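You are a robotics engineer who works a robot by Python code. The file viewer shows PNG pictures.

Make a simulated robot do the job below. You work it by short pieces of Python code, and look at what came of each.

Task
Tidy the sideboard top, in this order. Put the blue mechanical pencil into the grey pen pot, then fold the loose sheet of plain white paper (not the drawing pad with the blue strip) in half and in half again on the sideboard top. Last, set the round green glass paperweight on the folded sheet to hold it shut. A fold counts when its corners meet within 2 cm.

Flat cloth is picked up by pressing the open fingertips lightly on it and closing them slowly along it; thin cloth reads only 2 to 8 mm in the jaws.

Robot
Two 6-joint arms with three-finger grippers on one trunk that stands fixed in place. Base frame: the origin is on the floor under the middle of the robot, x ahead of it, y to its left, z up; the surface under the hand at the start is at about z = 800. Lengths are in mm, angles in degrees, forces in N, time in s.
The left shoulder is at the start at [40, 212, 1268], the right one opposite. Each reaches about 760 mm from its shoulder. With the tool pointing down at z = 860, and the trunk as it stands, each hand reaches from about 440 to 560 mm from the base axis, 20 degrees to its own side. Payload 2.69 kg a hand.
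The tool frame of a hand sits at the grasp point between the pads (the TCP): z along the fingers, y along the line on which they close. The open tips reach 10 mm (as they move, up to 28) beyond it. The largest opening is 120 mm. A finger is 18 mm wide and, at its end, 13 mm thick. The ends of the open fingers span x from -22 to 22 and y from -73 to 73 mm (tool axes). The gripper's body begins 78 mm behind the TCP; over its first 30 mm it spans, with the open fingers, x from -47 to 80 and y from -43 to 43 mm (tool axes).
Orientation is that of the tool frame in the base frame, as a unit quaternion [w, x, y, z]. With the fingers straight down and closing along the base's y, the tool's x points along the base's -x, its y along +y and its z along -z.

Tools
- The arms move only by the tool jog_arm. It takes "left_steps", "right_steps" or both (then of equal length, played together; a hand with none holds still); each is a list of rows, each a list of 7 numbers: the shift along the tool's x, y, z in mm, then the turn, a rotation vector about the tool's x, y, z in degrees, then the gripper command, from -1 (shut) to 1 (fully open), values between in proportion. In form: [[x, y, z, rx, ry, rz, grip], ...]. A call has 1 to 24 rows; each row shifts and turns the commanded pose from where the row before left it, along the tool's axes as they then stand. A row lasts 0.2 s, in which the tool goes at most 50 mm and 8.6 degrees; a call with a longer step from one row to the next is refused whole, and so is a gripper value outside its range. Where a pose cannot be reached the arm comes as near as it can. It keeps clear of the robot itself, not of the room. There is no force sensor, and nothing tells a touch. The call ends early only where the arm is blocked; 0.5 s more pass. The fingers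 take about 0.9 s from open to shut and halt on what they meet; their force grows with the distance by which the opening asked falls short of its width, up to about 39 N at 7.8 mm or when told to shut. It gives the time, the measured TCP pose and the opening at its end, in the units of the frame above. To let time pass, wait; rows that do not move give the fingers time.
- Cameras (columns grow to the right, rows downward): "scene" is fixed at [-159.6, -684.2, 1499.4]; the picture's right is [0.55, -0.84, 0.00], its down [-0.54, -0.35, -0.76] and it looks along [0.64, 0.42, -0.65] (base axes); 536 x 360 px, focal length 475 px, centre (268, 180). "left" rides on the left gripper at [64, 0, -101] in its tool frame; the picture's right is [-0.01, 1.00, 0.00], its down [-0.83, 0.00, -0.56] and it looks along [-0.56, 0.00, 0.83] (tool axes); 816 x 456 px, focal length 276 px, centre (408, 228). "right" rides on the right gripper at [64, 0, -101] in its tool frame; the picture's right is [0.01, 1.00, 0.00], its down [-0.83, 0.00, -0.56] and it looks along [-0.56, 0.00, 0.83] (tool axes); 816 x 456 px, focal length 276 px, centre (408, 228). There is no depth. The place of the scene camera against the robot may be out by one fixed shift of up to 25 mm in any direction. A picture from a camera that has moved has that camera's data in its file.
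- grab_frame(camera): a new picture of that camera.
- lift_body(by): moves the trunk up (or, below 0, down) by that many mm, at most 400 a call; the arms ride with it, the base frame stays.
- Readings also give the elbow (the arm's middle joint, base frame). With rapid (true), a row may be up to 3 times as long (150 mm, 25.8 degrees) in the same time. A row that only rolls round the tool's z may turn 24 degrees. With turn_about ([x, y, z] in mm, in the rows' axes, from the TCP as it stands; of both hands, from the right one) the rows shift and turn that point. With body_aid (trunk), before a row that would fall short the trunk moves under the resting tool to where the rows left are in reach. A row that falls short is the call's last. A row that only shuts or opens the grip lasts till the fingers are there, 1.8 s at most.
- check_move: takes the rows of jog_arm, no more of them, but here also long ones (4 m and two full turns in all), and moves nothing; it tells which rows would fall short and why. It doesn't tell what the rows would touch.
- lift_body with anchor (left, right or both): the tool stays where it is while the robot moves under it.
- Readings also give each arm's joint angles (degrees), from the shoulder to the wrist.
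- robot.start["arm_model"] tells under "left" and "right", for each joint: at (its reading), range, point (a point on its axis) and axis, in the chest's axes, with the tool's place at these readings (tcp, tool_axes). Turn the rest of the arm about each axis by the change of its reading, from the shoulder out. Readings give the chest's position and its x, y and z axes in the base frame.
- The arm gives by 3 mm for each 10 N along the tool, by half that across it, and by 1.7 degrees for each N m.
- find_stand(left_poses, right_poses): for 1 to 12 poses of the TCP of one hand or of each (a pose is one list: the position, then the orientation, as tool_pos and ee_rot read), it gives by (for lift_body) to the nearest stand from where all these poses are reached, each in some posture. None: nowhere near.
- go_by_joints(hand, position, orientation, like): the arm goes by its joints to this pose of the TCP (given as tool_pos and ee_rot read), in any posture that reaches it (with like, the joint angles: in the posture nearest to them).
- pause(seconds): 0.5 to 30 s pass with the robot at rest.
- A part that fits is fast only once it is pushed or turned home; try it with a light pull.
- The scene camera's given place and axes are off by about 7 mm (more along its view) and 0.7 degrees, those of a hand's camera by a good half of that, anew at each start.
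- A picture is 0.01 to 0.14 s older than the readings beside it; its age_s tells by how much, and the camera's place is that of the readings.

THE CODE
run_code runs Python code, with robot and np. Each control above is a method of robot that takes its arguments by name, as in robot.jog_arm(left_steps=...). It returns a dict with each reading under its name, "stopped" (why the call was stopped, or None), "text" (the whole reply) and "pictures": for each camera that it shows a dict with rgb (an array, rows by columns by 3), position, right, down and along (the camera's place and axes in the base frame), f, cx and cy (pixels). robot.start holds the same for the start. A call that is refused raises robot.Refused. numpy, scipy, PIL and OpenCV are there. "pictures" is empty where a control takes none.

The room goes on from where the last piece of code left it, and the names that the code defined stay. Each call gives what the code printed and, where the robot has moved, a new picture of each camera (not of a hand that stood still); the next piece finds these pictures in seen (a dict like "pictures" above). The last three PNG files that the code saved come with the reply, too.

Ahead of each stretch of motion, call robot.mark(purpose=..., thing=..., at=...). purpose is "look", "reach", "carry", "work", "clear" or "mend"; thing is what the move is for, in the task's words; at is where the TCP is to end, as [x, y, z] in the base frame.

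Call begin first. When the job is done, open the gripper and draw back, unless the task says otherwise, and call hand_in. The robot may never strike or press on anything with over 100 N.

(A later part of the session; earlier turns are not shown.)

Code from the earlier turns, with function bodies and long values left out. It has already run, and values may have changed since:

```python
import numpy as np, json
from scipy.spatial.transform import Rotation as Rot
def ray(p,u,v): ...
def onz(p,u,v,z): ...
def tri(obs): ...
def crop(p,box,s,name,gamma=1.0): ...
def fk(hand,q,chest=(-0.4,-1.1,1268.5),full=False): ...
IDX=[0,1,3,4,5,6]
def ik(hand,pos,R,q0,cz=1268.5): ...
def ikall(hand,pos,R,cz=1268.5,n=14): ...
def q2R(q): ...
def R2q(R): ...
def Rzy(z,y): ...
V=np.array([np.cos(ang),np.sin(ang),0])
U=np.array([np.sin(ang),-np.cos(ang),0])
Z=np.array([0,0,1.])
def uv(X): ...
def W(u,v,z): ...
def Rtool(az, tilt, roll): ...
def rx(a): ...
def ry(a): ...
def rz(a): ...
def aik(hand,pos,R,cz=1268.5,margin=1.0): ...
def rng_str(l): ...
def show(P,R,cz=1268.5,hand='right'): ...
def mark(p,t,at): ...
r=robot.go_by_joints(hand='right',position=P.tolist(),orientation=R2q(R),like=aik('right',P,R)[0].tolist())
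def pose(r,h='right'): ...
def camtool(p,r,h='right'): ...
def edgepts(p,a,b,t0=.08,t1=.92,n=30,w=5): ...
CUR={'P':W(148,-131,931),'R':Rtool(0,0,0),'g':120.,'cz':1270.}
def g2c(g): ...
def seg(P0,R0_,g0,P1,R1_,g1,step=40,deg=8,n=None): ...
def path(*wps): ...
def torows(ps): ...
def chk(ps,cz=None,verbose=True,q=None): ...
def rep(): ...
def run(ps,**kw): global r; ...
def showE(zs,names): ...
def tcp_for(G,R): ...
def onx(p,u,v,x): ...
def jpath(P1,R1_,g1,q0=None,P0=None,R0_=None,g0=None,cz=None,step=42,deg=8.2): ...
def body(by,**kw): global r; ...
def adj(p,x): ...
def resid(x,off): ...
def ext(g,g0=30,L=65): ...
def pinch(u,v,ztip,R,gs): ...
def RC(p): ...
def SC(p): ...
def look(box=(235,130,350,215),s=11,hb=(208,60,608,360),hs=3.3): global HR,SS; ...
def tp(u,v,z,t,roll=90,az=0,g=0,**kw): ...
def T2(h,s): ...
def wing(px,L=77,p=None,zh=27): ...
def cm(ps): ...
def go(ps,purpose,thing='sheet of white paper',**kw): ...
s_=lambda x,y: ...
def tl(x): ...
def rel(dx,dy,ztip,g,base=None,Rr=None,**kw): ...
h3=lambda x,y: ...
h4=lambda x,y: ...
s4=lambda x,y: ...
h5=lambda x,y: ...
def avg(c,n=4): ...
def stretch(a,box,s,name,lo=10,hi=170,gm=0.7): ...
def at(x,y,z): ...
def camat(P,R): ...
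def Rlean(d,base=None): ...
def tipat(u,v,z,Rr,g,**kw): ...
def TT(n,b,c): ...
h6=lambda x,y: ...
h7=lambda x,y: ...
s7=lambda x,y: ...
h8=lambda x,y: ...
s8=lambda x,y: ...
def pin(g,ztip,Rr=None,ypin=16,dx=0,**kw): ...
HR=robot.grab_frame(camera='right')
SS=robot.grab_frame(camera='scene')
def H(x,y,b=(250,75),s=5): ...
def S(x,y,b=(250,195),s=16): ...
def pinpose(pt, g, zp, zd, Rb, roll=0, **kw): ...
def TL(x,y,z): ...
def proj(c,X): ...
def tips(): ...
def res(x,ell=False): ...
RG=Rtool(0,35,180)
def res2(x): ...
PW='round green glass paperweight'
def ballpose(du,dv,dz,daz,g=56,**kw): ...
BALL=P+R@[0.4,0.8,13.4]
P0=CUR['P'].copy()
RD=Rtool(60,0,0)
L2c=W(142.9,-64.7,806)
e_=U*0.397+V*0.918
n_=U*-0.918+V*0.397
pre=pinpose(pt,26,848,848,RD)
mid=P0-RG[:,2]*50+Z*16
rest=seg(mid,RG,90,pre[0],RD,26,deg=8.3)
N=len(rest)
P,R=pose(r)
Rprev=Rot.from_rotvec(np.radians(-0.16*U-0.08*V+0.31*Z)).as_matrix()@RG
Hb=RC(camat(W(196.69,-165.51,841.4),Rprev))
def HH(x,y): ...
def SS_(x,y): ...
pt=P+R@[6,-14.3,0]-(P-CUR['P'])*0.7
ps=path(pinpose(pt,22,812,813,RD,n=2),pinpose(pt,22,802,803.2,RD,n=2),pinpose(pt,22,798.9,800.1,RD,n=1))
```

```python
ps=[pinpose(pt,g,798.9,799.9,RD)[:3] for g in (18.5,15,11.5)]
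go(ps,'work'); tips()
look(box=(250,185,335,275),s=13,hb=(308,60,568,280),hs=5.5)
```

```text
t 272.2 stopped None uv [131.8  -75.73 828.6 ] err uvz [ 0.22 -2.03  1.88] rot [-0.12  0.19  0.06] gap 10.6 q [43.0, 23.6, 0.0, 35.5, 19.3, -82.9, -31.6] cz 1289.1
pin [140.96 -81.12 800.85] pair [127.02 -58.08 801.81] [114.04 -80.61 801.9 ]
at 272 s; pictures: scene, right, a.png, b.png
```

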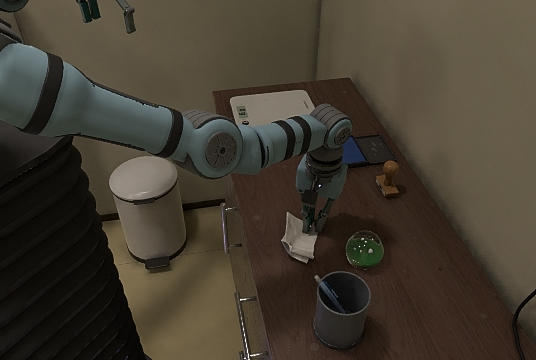

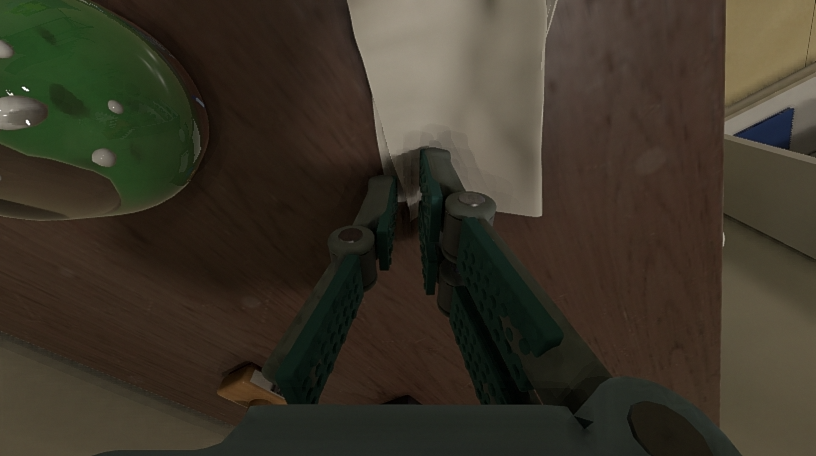

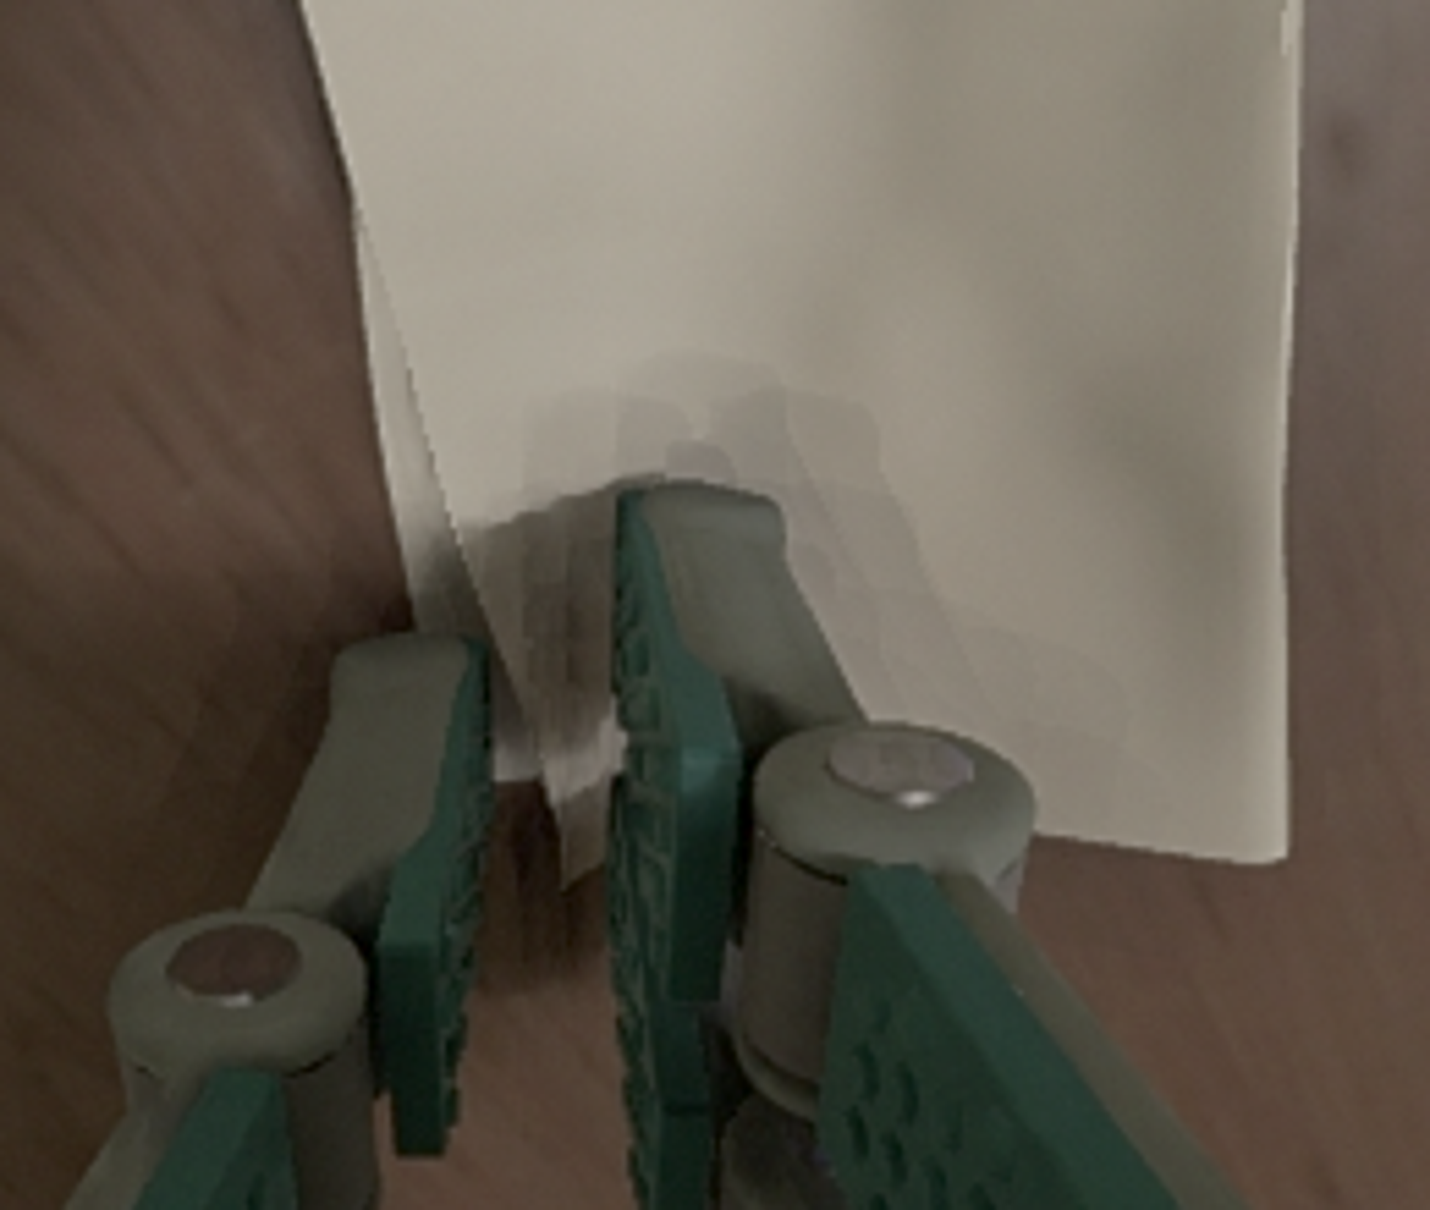

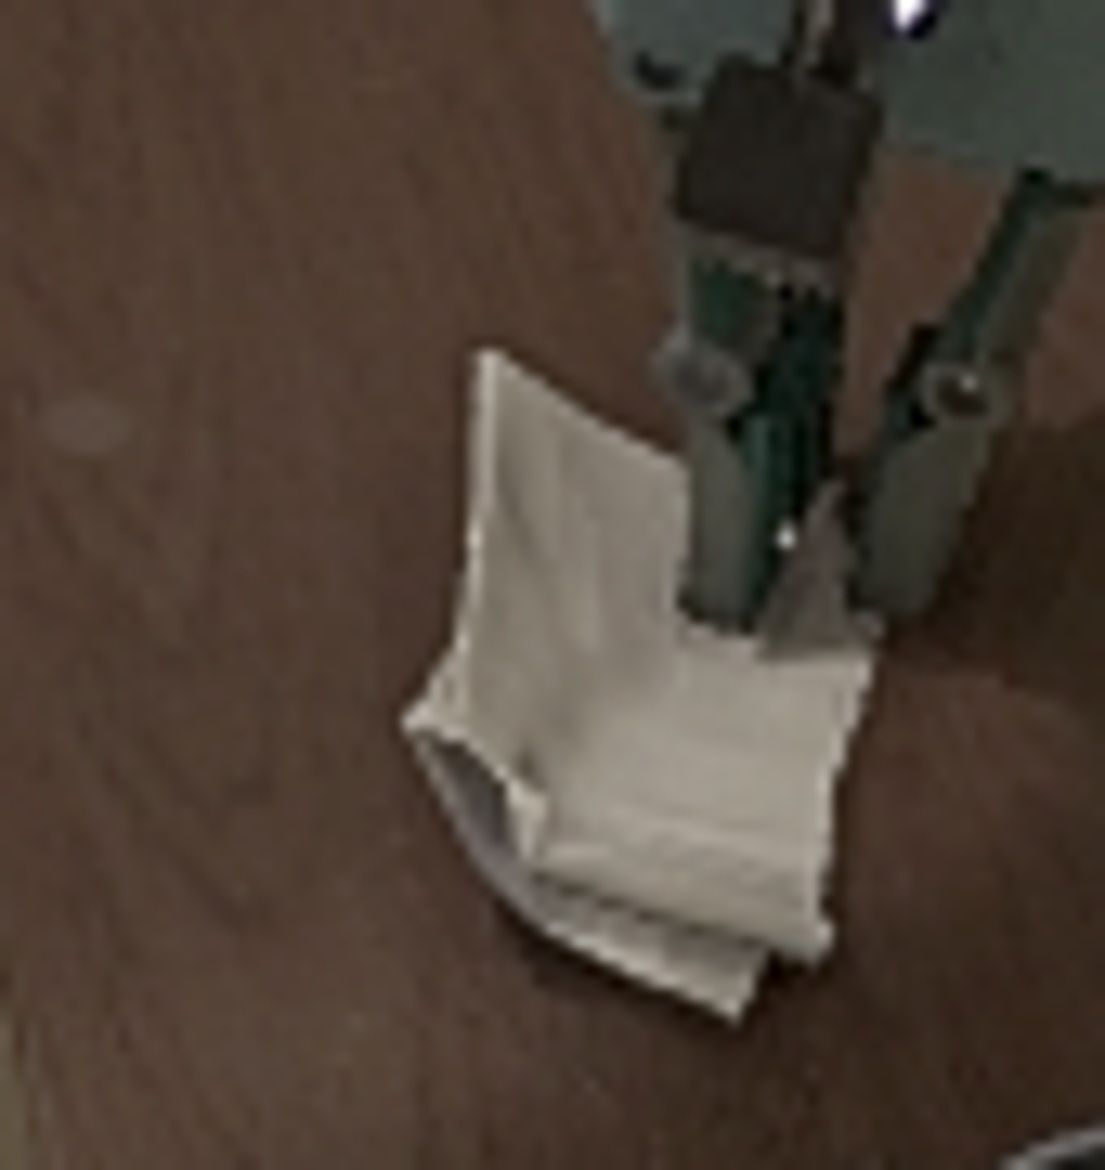

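```python
yd=RD[:,1]
ps=[pinpose(pt,11.5,802.2,800.2,RD)[:3], pinpose(pt-yd*5,16.5,802.8,800.2,RD)[:3], pinpose(pt-yd*9.5,21,802.8,800.2,RD)[:3], pinpose(pt-yd*9.5,21,799.0,800.2,RD)[:3]]
print(np.round(torows(ps),2))
go(ps,'work'); tips()
look(box=(250,185,335,275),s=13,hb=(308,60,568,280),hs=5.5)
```

```text
[[-0.    3.39 -1.6   7.    0.    0.   -0.81]
 [ 0.   -2.35 -0.41  0.37 -0.   -0.   -0.72]
 [-0.   -2.56  0.01 -0.66 -0.    0.   -0.65]
 [-0.   -2.93  2.07 -6.39 -0.   -0.   -0.65]]
t 273.5 stopped None uv [135.71 -78.71 828.7 ] err uvz [ 0.13 -2.7   1.27] rot [-0.03  0.37  0.18] gap 21.3 q [43.5, 24.0, 0.0, 34.5, 19.3, -82.4, -32.3] cz 1287.9
pin [149.54 -86.76 800.17] pair [126.27 -58.44 801.52] [113.34 -80.99 801.61]
at 273 s; pictures: scene, right, a.png, b.png
```

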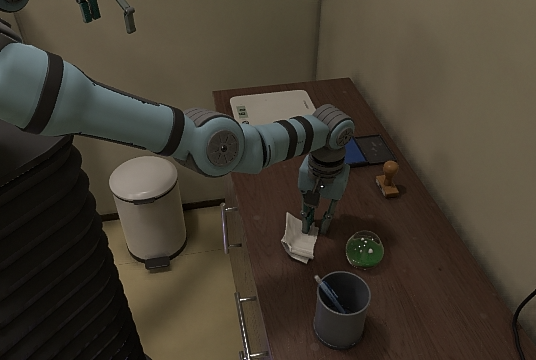

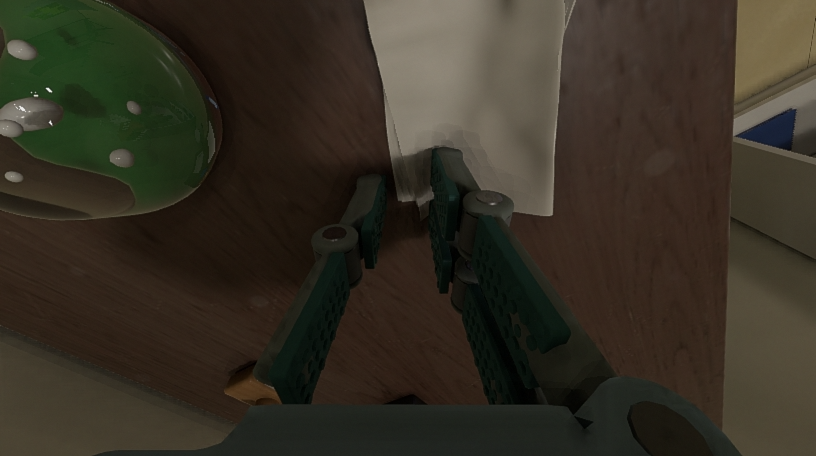

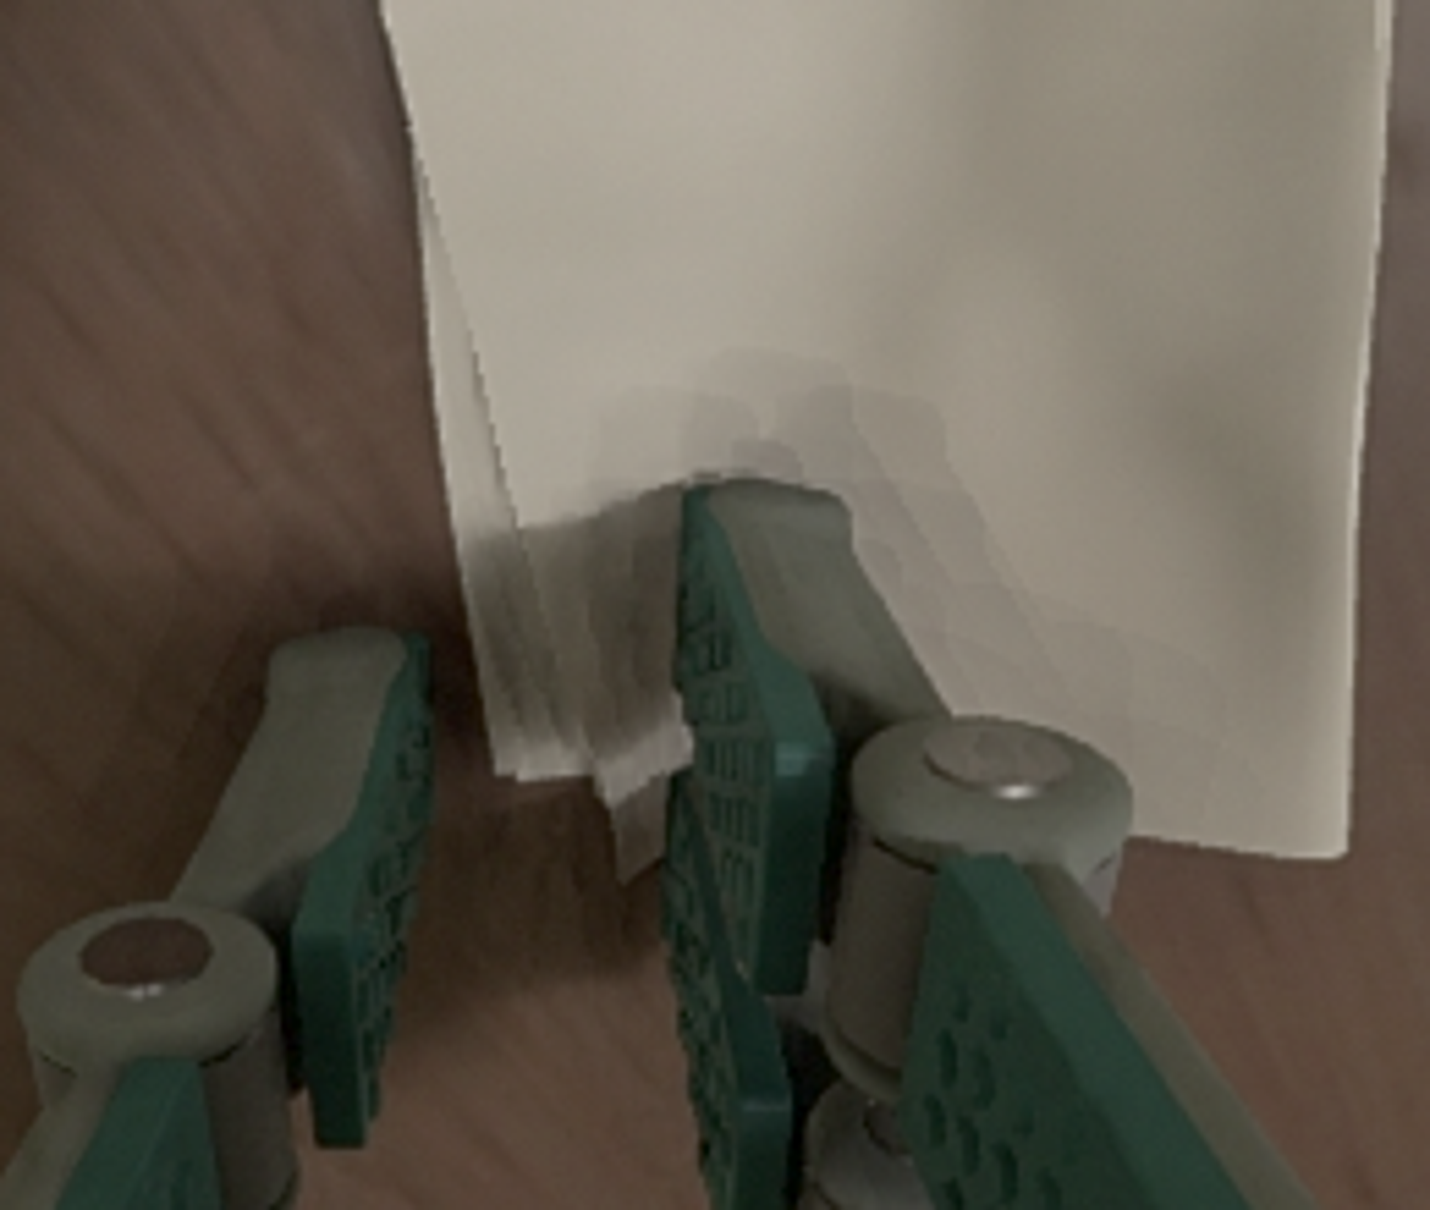

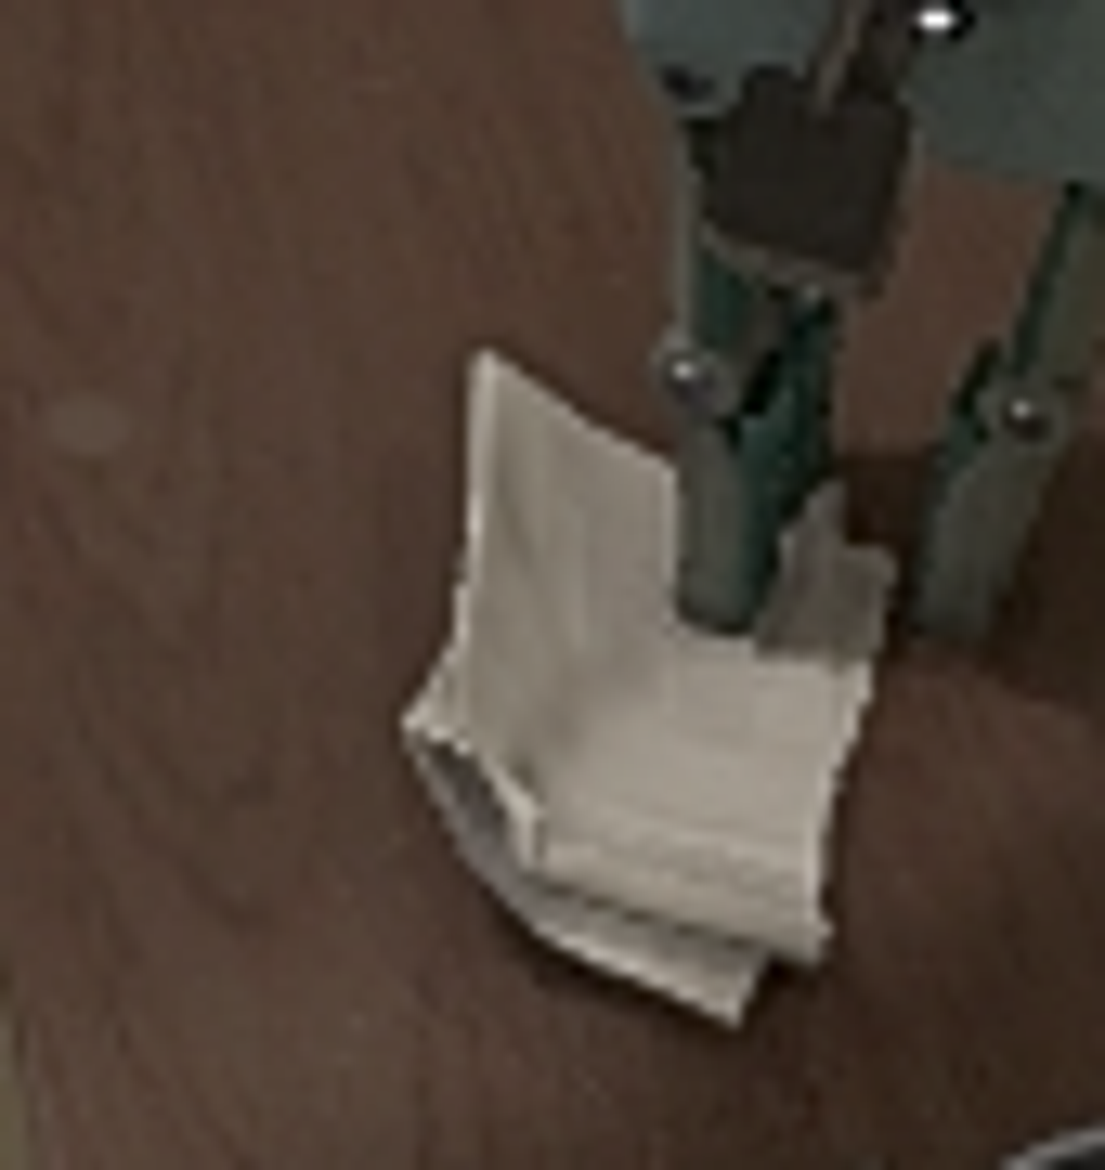

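```python
pt2=pt-yd*9.5
ps=[pinpose(pt2,g,798.9,800.0,RD)[:3] for g in (17.3,13.6,9.9)]
go(ps,'work'); tips()
look(box=(250,185,335,275),s=13,hb=(308,60,568,280),hs=5.5)
```

```text
t 274.4 stopped None uv [140.48 -80.59 828.1 ] err uvz [-0.18 -1.64  1.46] rot [-0.29  0.09  0.07] gap 9.2 q [46.2, 24.4, 0.0, 28.8, 19.1, -80.0, -34.2] cz 1287.9
pin [148.92 -85.61 800.45] pair [136.19 -63.27 801.42] [123.21 -85.8  801.55]
at 275 s; pictures: scene, right, a.png, b.png
```

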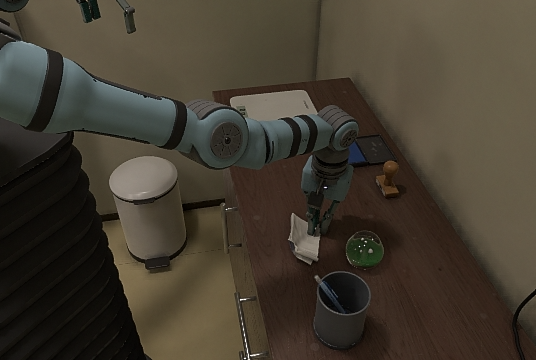

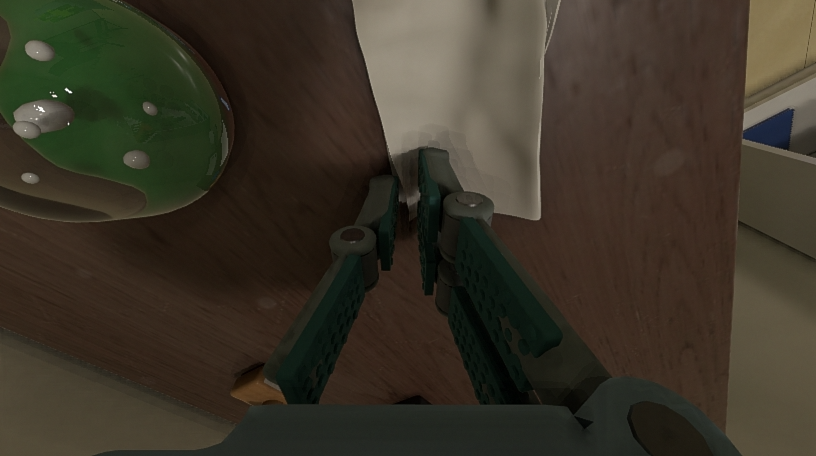

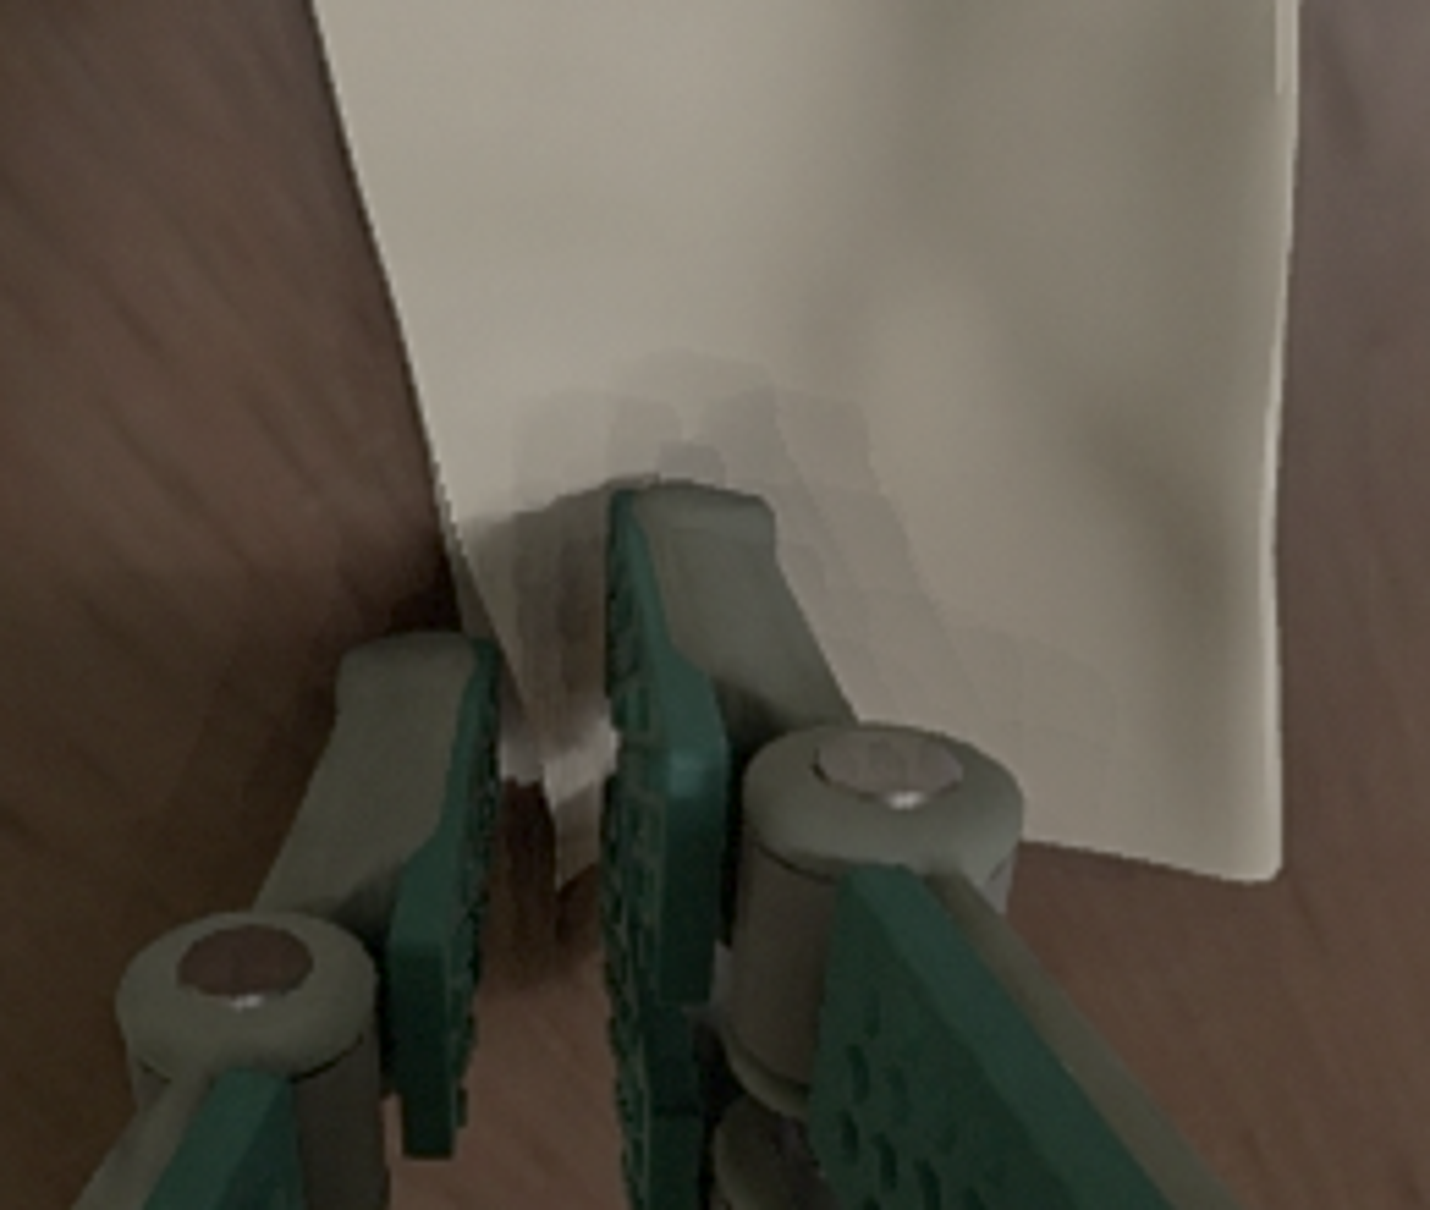

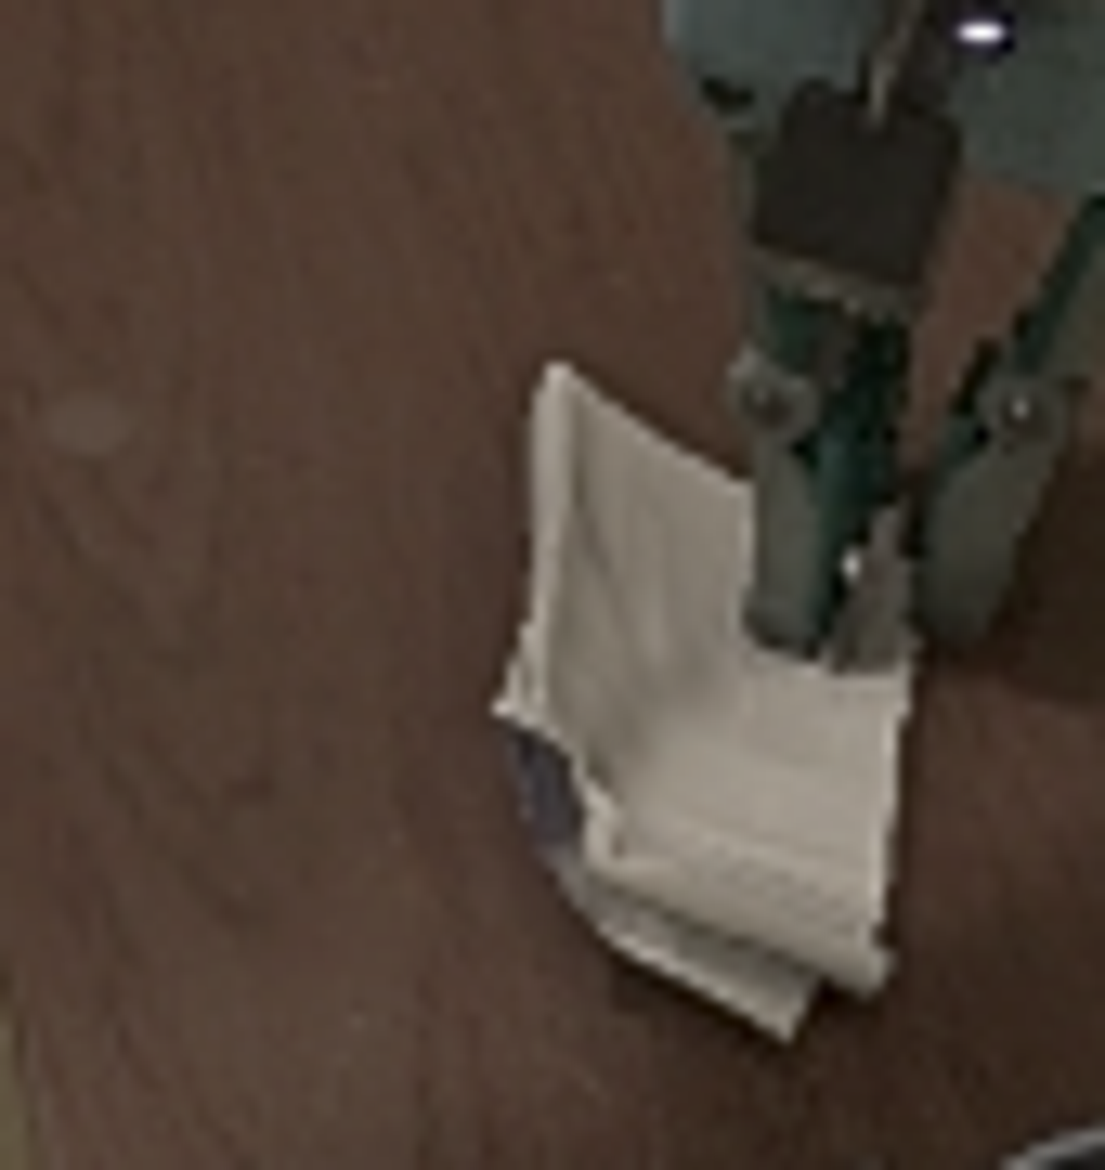

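```python
P0=CUR['P'].copy()
ps=path((P0+Z*6-yd*3,RD,17,dict(n=1)),(P0+Z*52-yd*4+RD[:,0]*14,RD,40,dict(n=2)))
go(ps,'clear'); tips()
look(box=(260,195,345,275),s=14,hb=(288,0,568,240),hs=5)
```

```text
t 275.6 stopped None uv [137.56 -95.18 879.5 ] err uvz [ 0.43 -2.11  0.86] rot [-0.04 -0.25  0.17] gap 38.9 q [36.4, 28.1, 0.0, 57.6, 22.2, -96.8, -26.9] cz 1287.9
pin [ 160.2  -108.11  851.76] pair [121.64 -71.02 851.56] [108.71 -93.58 851.52]
at 276 s; pictures: scene, right, a.png, b.png
```

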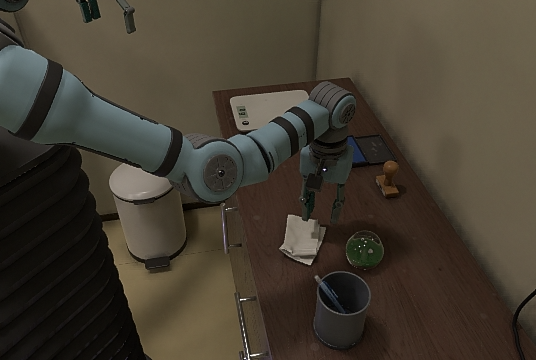

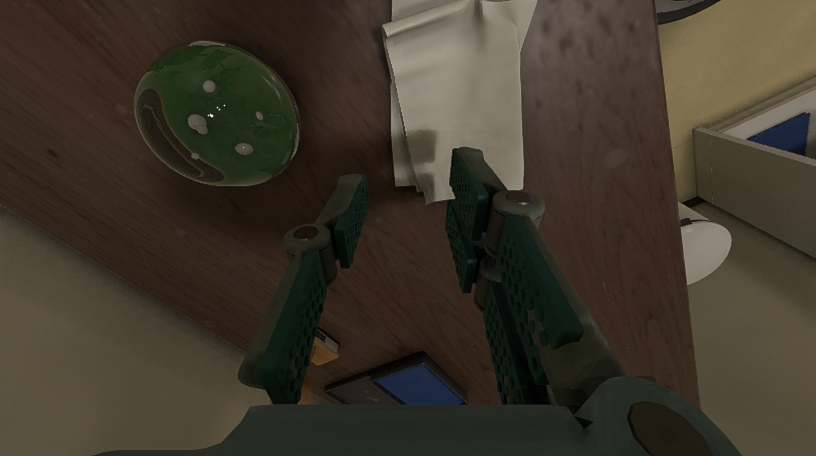

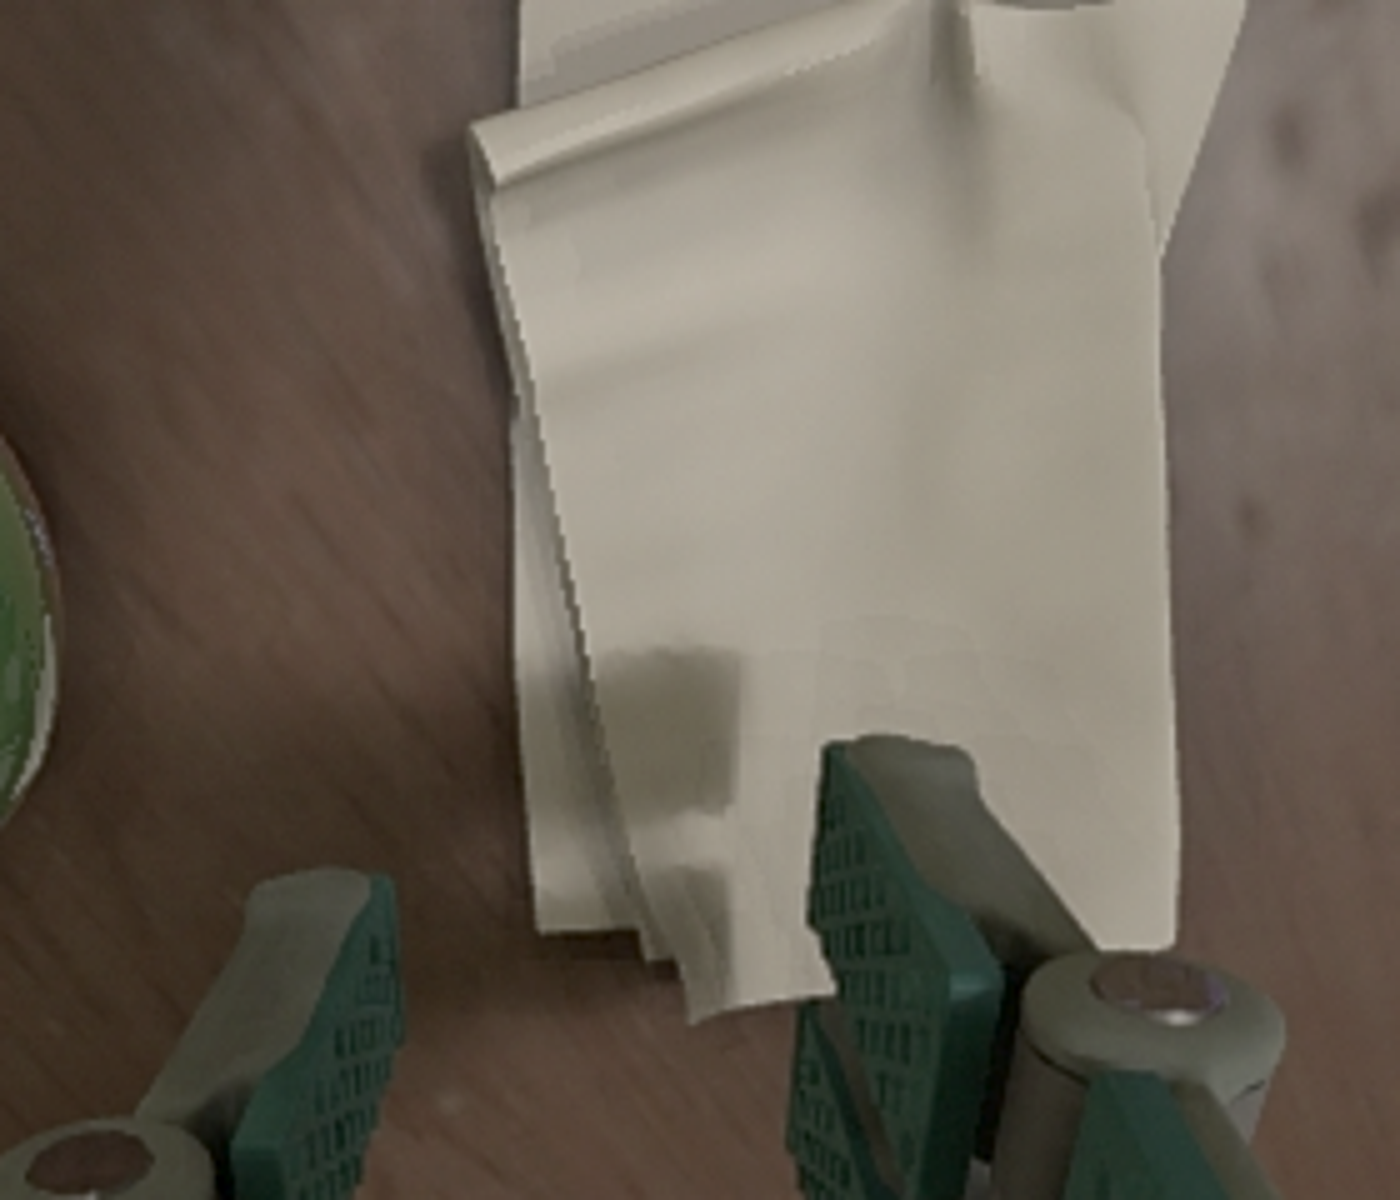

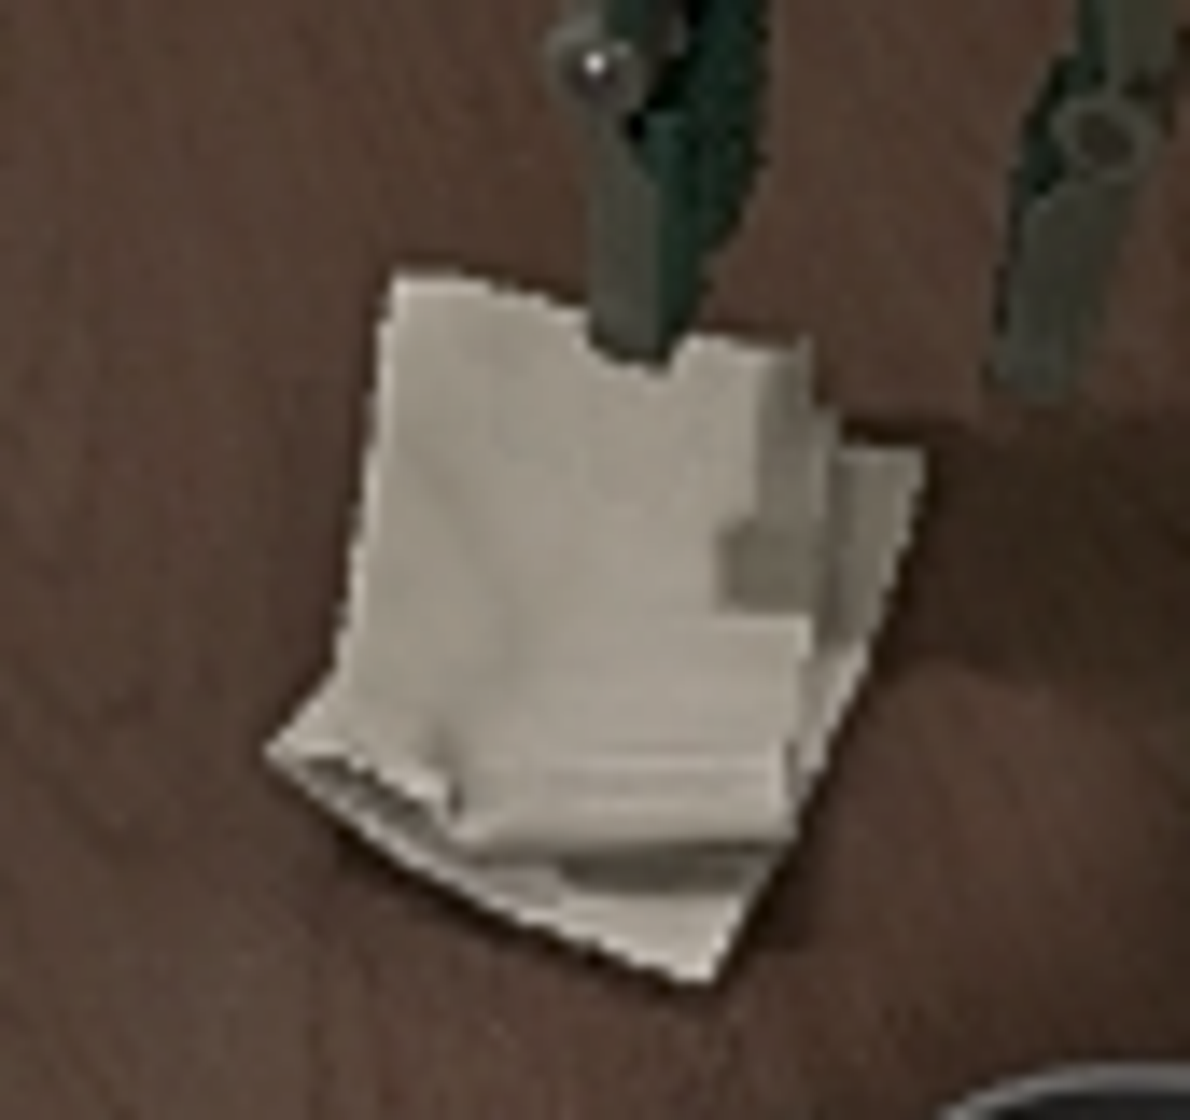

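```python
P,R=pose(r)
def HH(x,y): return H(x,y,(288,0),5)
def SS_(x,y): return S(x,y,(260,195),14)
TT('L2',HH(538,932),SS_(928,450))
TT('L3',HH(645,960),SS_(838,408))
TT('L4',HH(690,1024),SS_(805,338))
TT('Fo',HH(1175,948),SS_(395,272))
TT('Tc',HH(470,128),SS_(795,838))
TT('kink',HH(1163,255),SS_(335,675))
for z in (804,808,812): print(z,'Bc',uv(onz(SC(SS),*SS_(712,985),z)),'edge',uv(onz(RC(HR),*HH(520,0),z)),uv(onz(RC(HR),*HH(513,480),z)),'L2',uv(onz(RC(HR),*HH(538,932),z)))
def tilt(Rb,az,t):
    h=U*np.cos(np.radians(az))+V*np.sin(np.radians(az)); return Rot.from_rotvec(np.cross(h,Z)*np.radians(t)).as_matrix()@Rb
for t in (10,14,18):
  for az in (10,35):
    RB=tilt(RD,az,t); print(t,az,np.round(np.array([U,V,Z])@RB[:,2],2),[np.round(q[IDX]).astype(int).tolist() for q in aik('right',BALL-RB[:,2]*13,RB,1288)])
```

```text
L2 [148.91 -92.55 824.47] [0.3, 0.3] [-7.85 -8.3  55.08]
L3 [138.94 -82.5  824.28] [0.8, 0.8] [-11.6    5.35  55.22]
L4 [136.05 -75.4  831.68] [1.5, 1.5] [-16.34  11.35  47.79]
Fo [ 81.51 -51.59 827.68] [2.0, 2.0] [-9.86 70.52 51.54]
Tc [ 112.53 -162.85  829.1 ] [0.2, 0.2] [ 71.24 -11.73  50.34]
kink [  59.97 -121.28  823.04] [1.5, 1.5] [61.32 54.57 56.14]
804 Bc [ 102.16 -165.28  804.  ] edge [ 104.1 -170.9  804. ] [ 127.56 -134.86  804.  ] L2 [154.95 -84.76 804.  ]
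808 Bc [ 101.18 -168.45  808.  ] edge [ 104.14 -170.45  808.  ] [ 127.06 -135.23  808.  ] L2 [153.82 -86.28 808.  ]
812 Bc [ 100.2  -171.63  812.  ] edge [ 104.18 -170.    812.  ] [ 126.56 -135.61  812.  ] L2 [152.7 -87.8 812. ]
10 10 [ 0.17  0.03 -0.98] [[34, 36, 44, 26, -75, -36], [34, 36, 44, -154, 75, 144]]
10 35 [ 0.14  0.1  -0.98] [[35, 37, 41, 33, -74, -40], [35, 37, 41, -147, 74, 140]]
14 10 [ 0.24  0.04 -0.97] [[28, 36, 53, 27, -74, -32], [28, 36, 53, -153, 74, 148]]
14 35 [ 0.2   0.14 -0.97] [[28, 39, 49, 36, -71, -37], [28, 39, 49, -144, 71, 143]]
18 10 [ 0.3   0.05 -0.95] [[23, 37, 59, 27, -71, -29], [23, 37, 59, -153, 71, 151]]
18 35 [ 0.25  0.18 -0.95] [[23, 40, 56, 39, -68, -34], [23, 40, 56, -141, 68, 146]]
at 276 s; pictures: none, as the robot has not moved
```

```python
RB=tilt(Rtool(50,0,0),10,12)
BC=BALL.copy(); BC[2]=829.5
GB=BC-RB[:,2]*14-(U*0.5-V*1.2)
P0=CUR['P'].copy()
top=GB-RB[:,2]*55
ps=path((P0+(top-P0)*0.25+Z*12,Rot.from_matrix([RD,RB]).mean([3,1]).as_matrix(),65,dict(n=1)),(top,RB,100,dict(n=3)),(GB-RB[:,2]*28,RB,98,dict(n=2)))
print(chk(ps))
for p,R_,g in ps: print(np.round([np.linalg.norm(p+R_@[x,y,ext(g)]-BC)-35 for x,y in ((9,-g/2),(9,-g/2-13),(-9,-g/2-13),(22,g/2),(4,g/2))],1))
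go(ps,'reach',thing=PW)
look(box=(320,205,405,285),s=12,hb=(208,60,608,360),hs=3.6)
```

```text
0 [ 150.37 -111.7   895.23] [ 34  32  63  25 -98 -24] 5
1 [ 163.61 -130.33  895.81] [ 31  35  65  27 -95 -21] 3
2 [ 176.85 -148.96  896.4 ] [ 29  38  66  30 -91 -19] 4
3 [ 190.09 -167.59  896.99] [ 26  41  67  31 -87 -17] 4
4 [ 192.86 -167.1   883.79] [ 27  39  63  30 -84 -19] 4
5 [ 195.62 -166.62  870.58] [ 28  38  59  29 -81 -20] 4
True
[24.2 16.2 22.6 78.4 79.4]
[12.1 10.7 14.9 64.6 64.3]
[17.3 23.2 24.7 51.8 50.1]
[36.3 45.8 45.9 40.5 37.5]
[26.7 37.4 37.5 31.5 28.1]
[19.  30.8 31.  24.4 20.6]
t 277.4 stopped None uv [ 195.11 -170.41  871.6 ] err uvz [-0.52 -3.79  1.02] rot [ 0.03 -0.08  0.19] gap 97.7 q [27.8, 38.8, 0.0, 59.2, 29.8, -81.3, -20.7] cz 1287.9
at 277 s; pictures: scene, right, a.png, b.png
```

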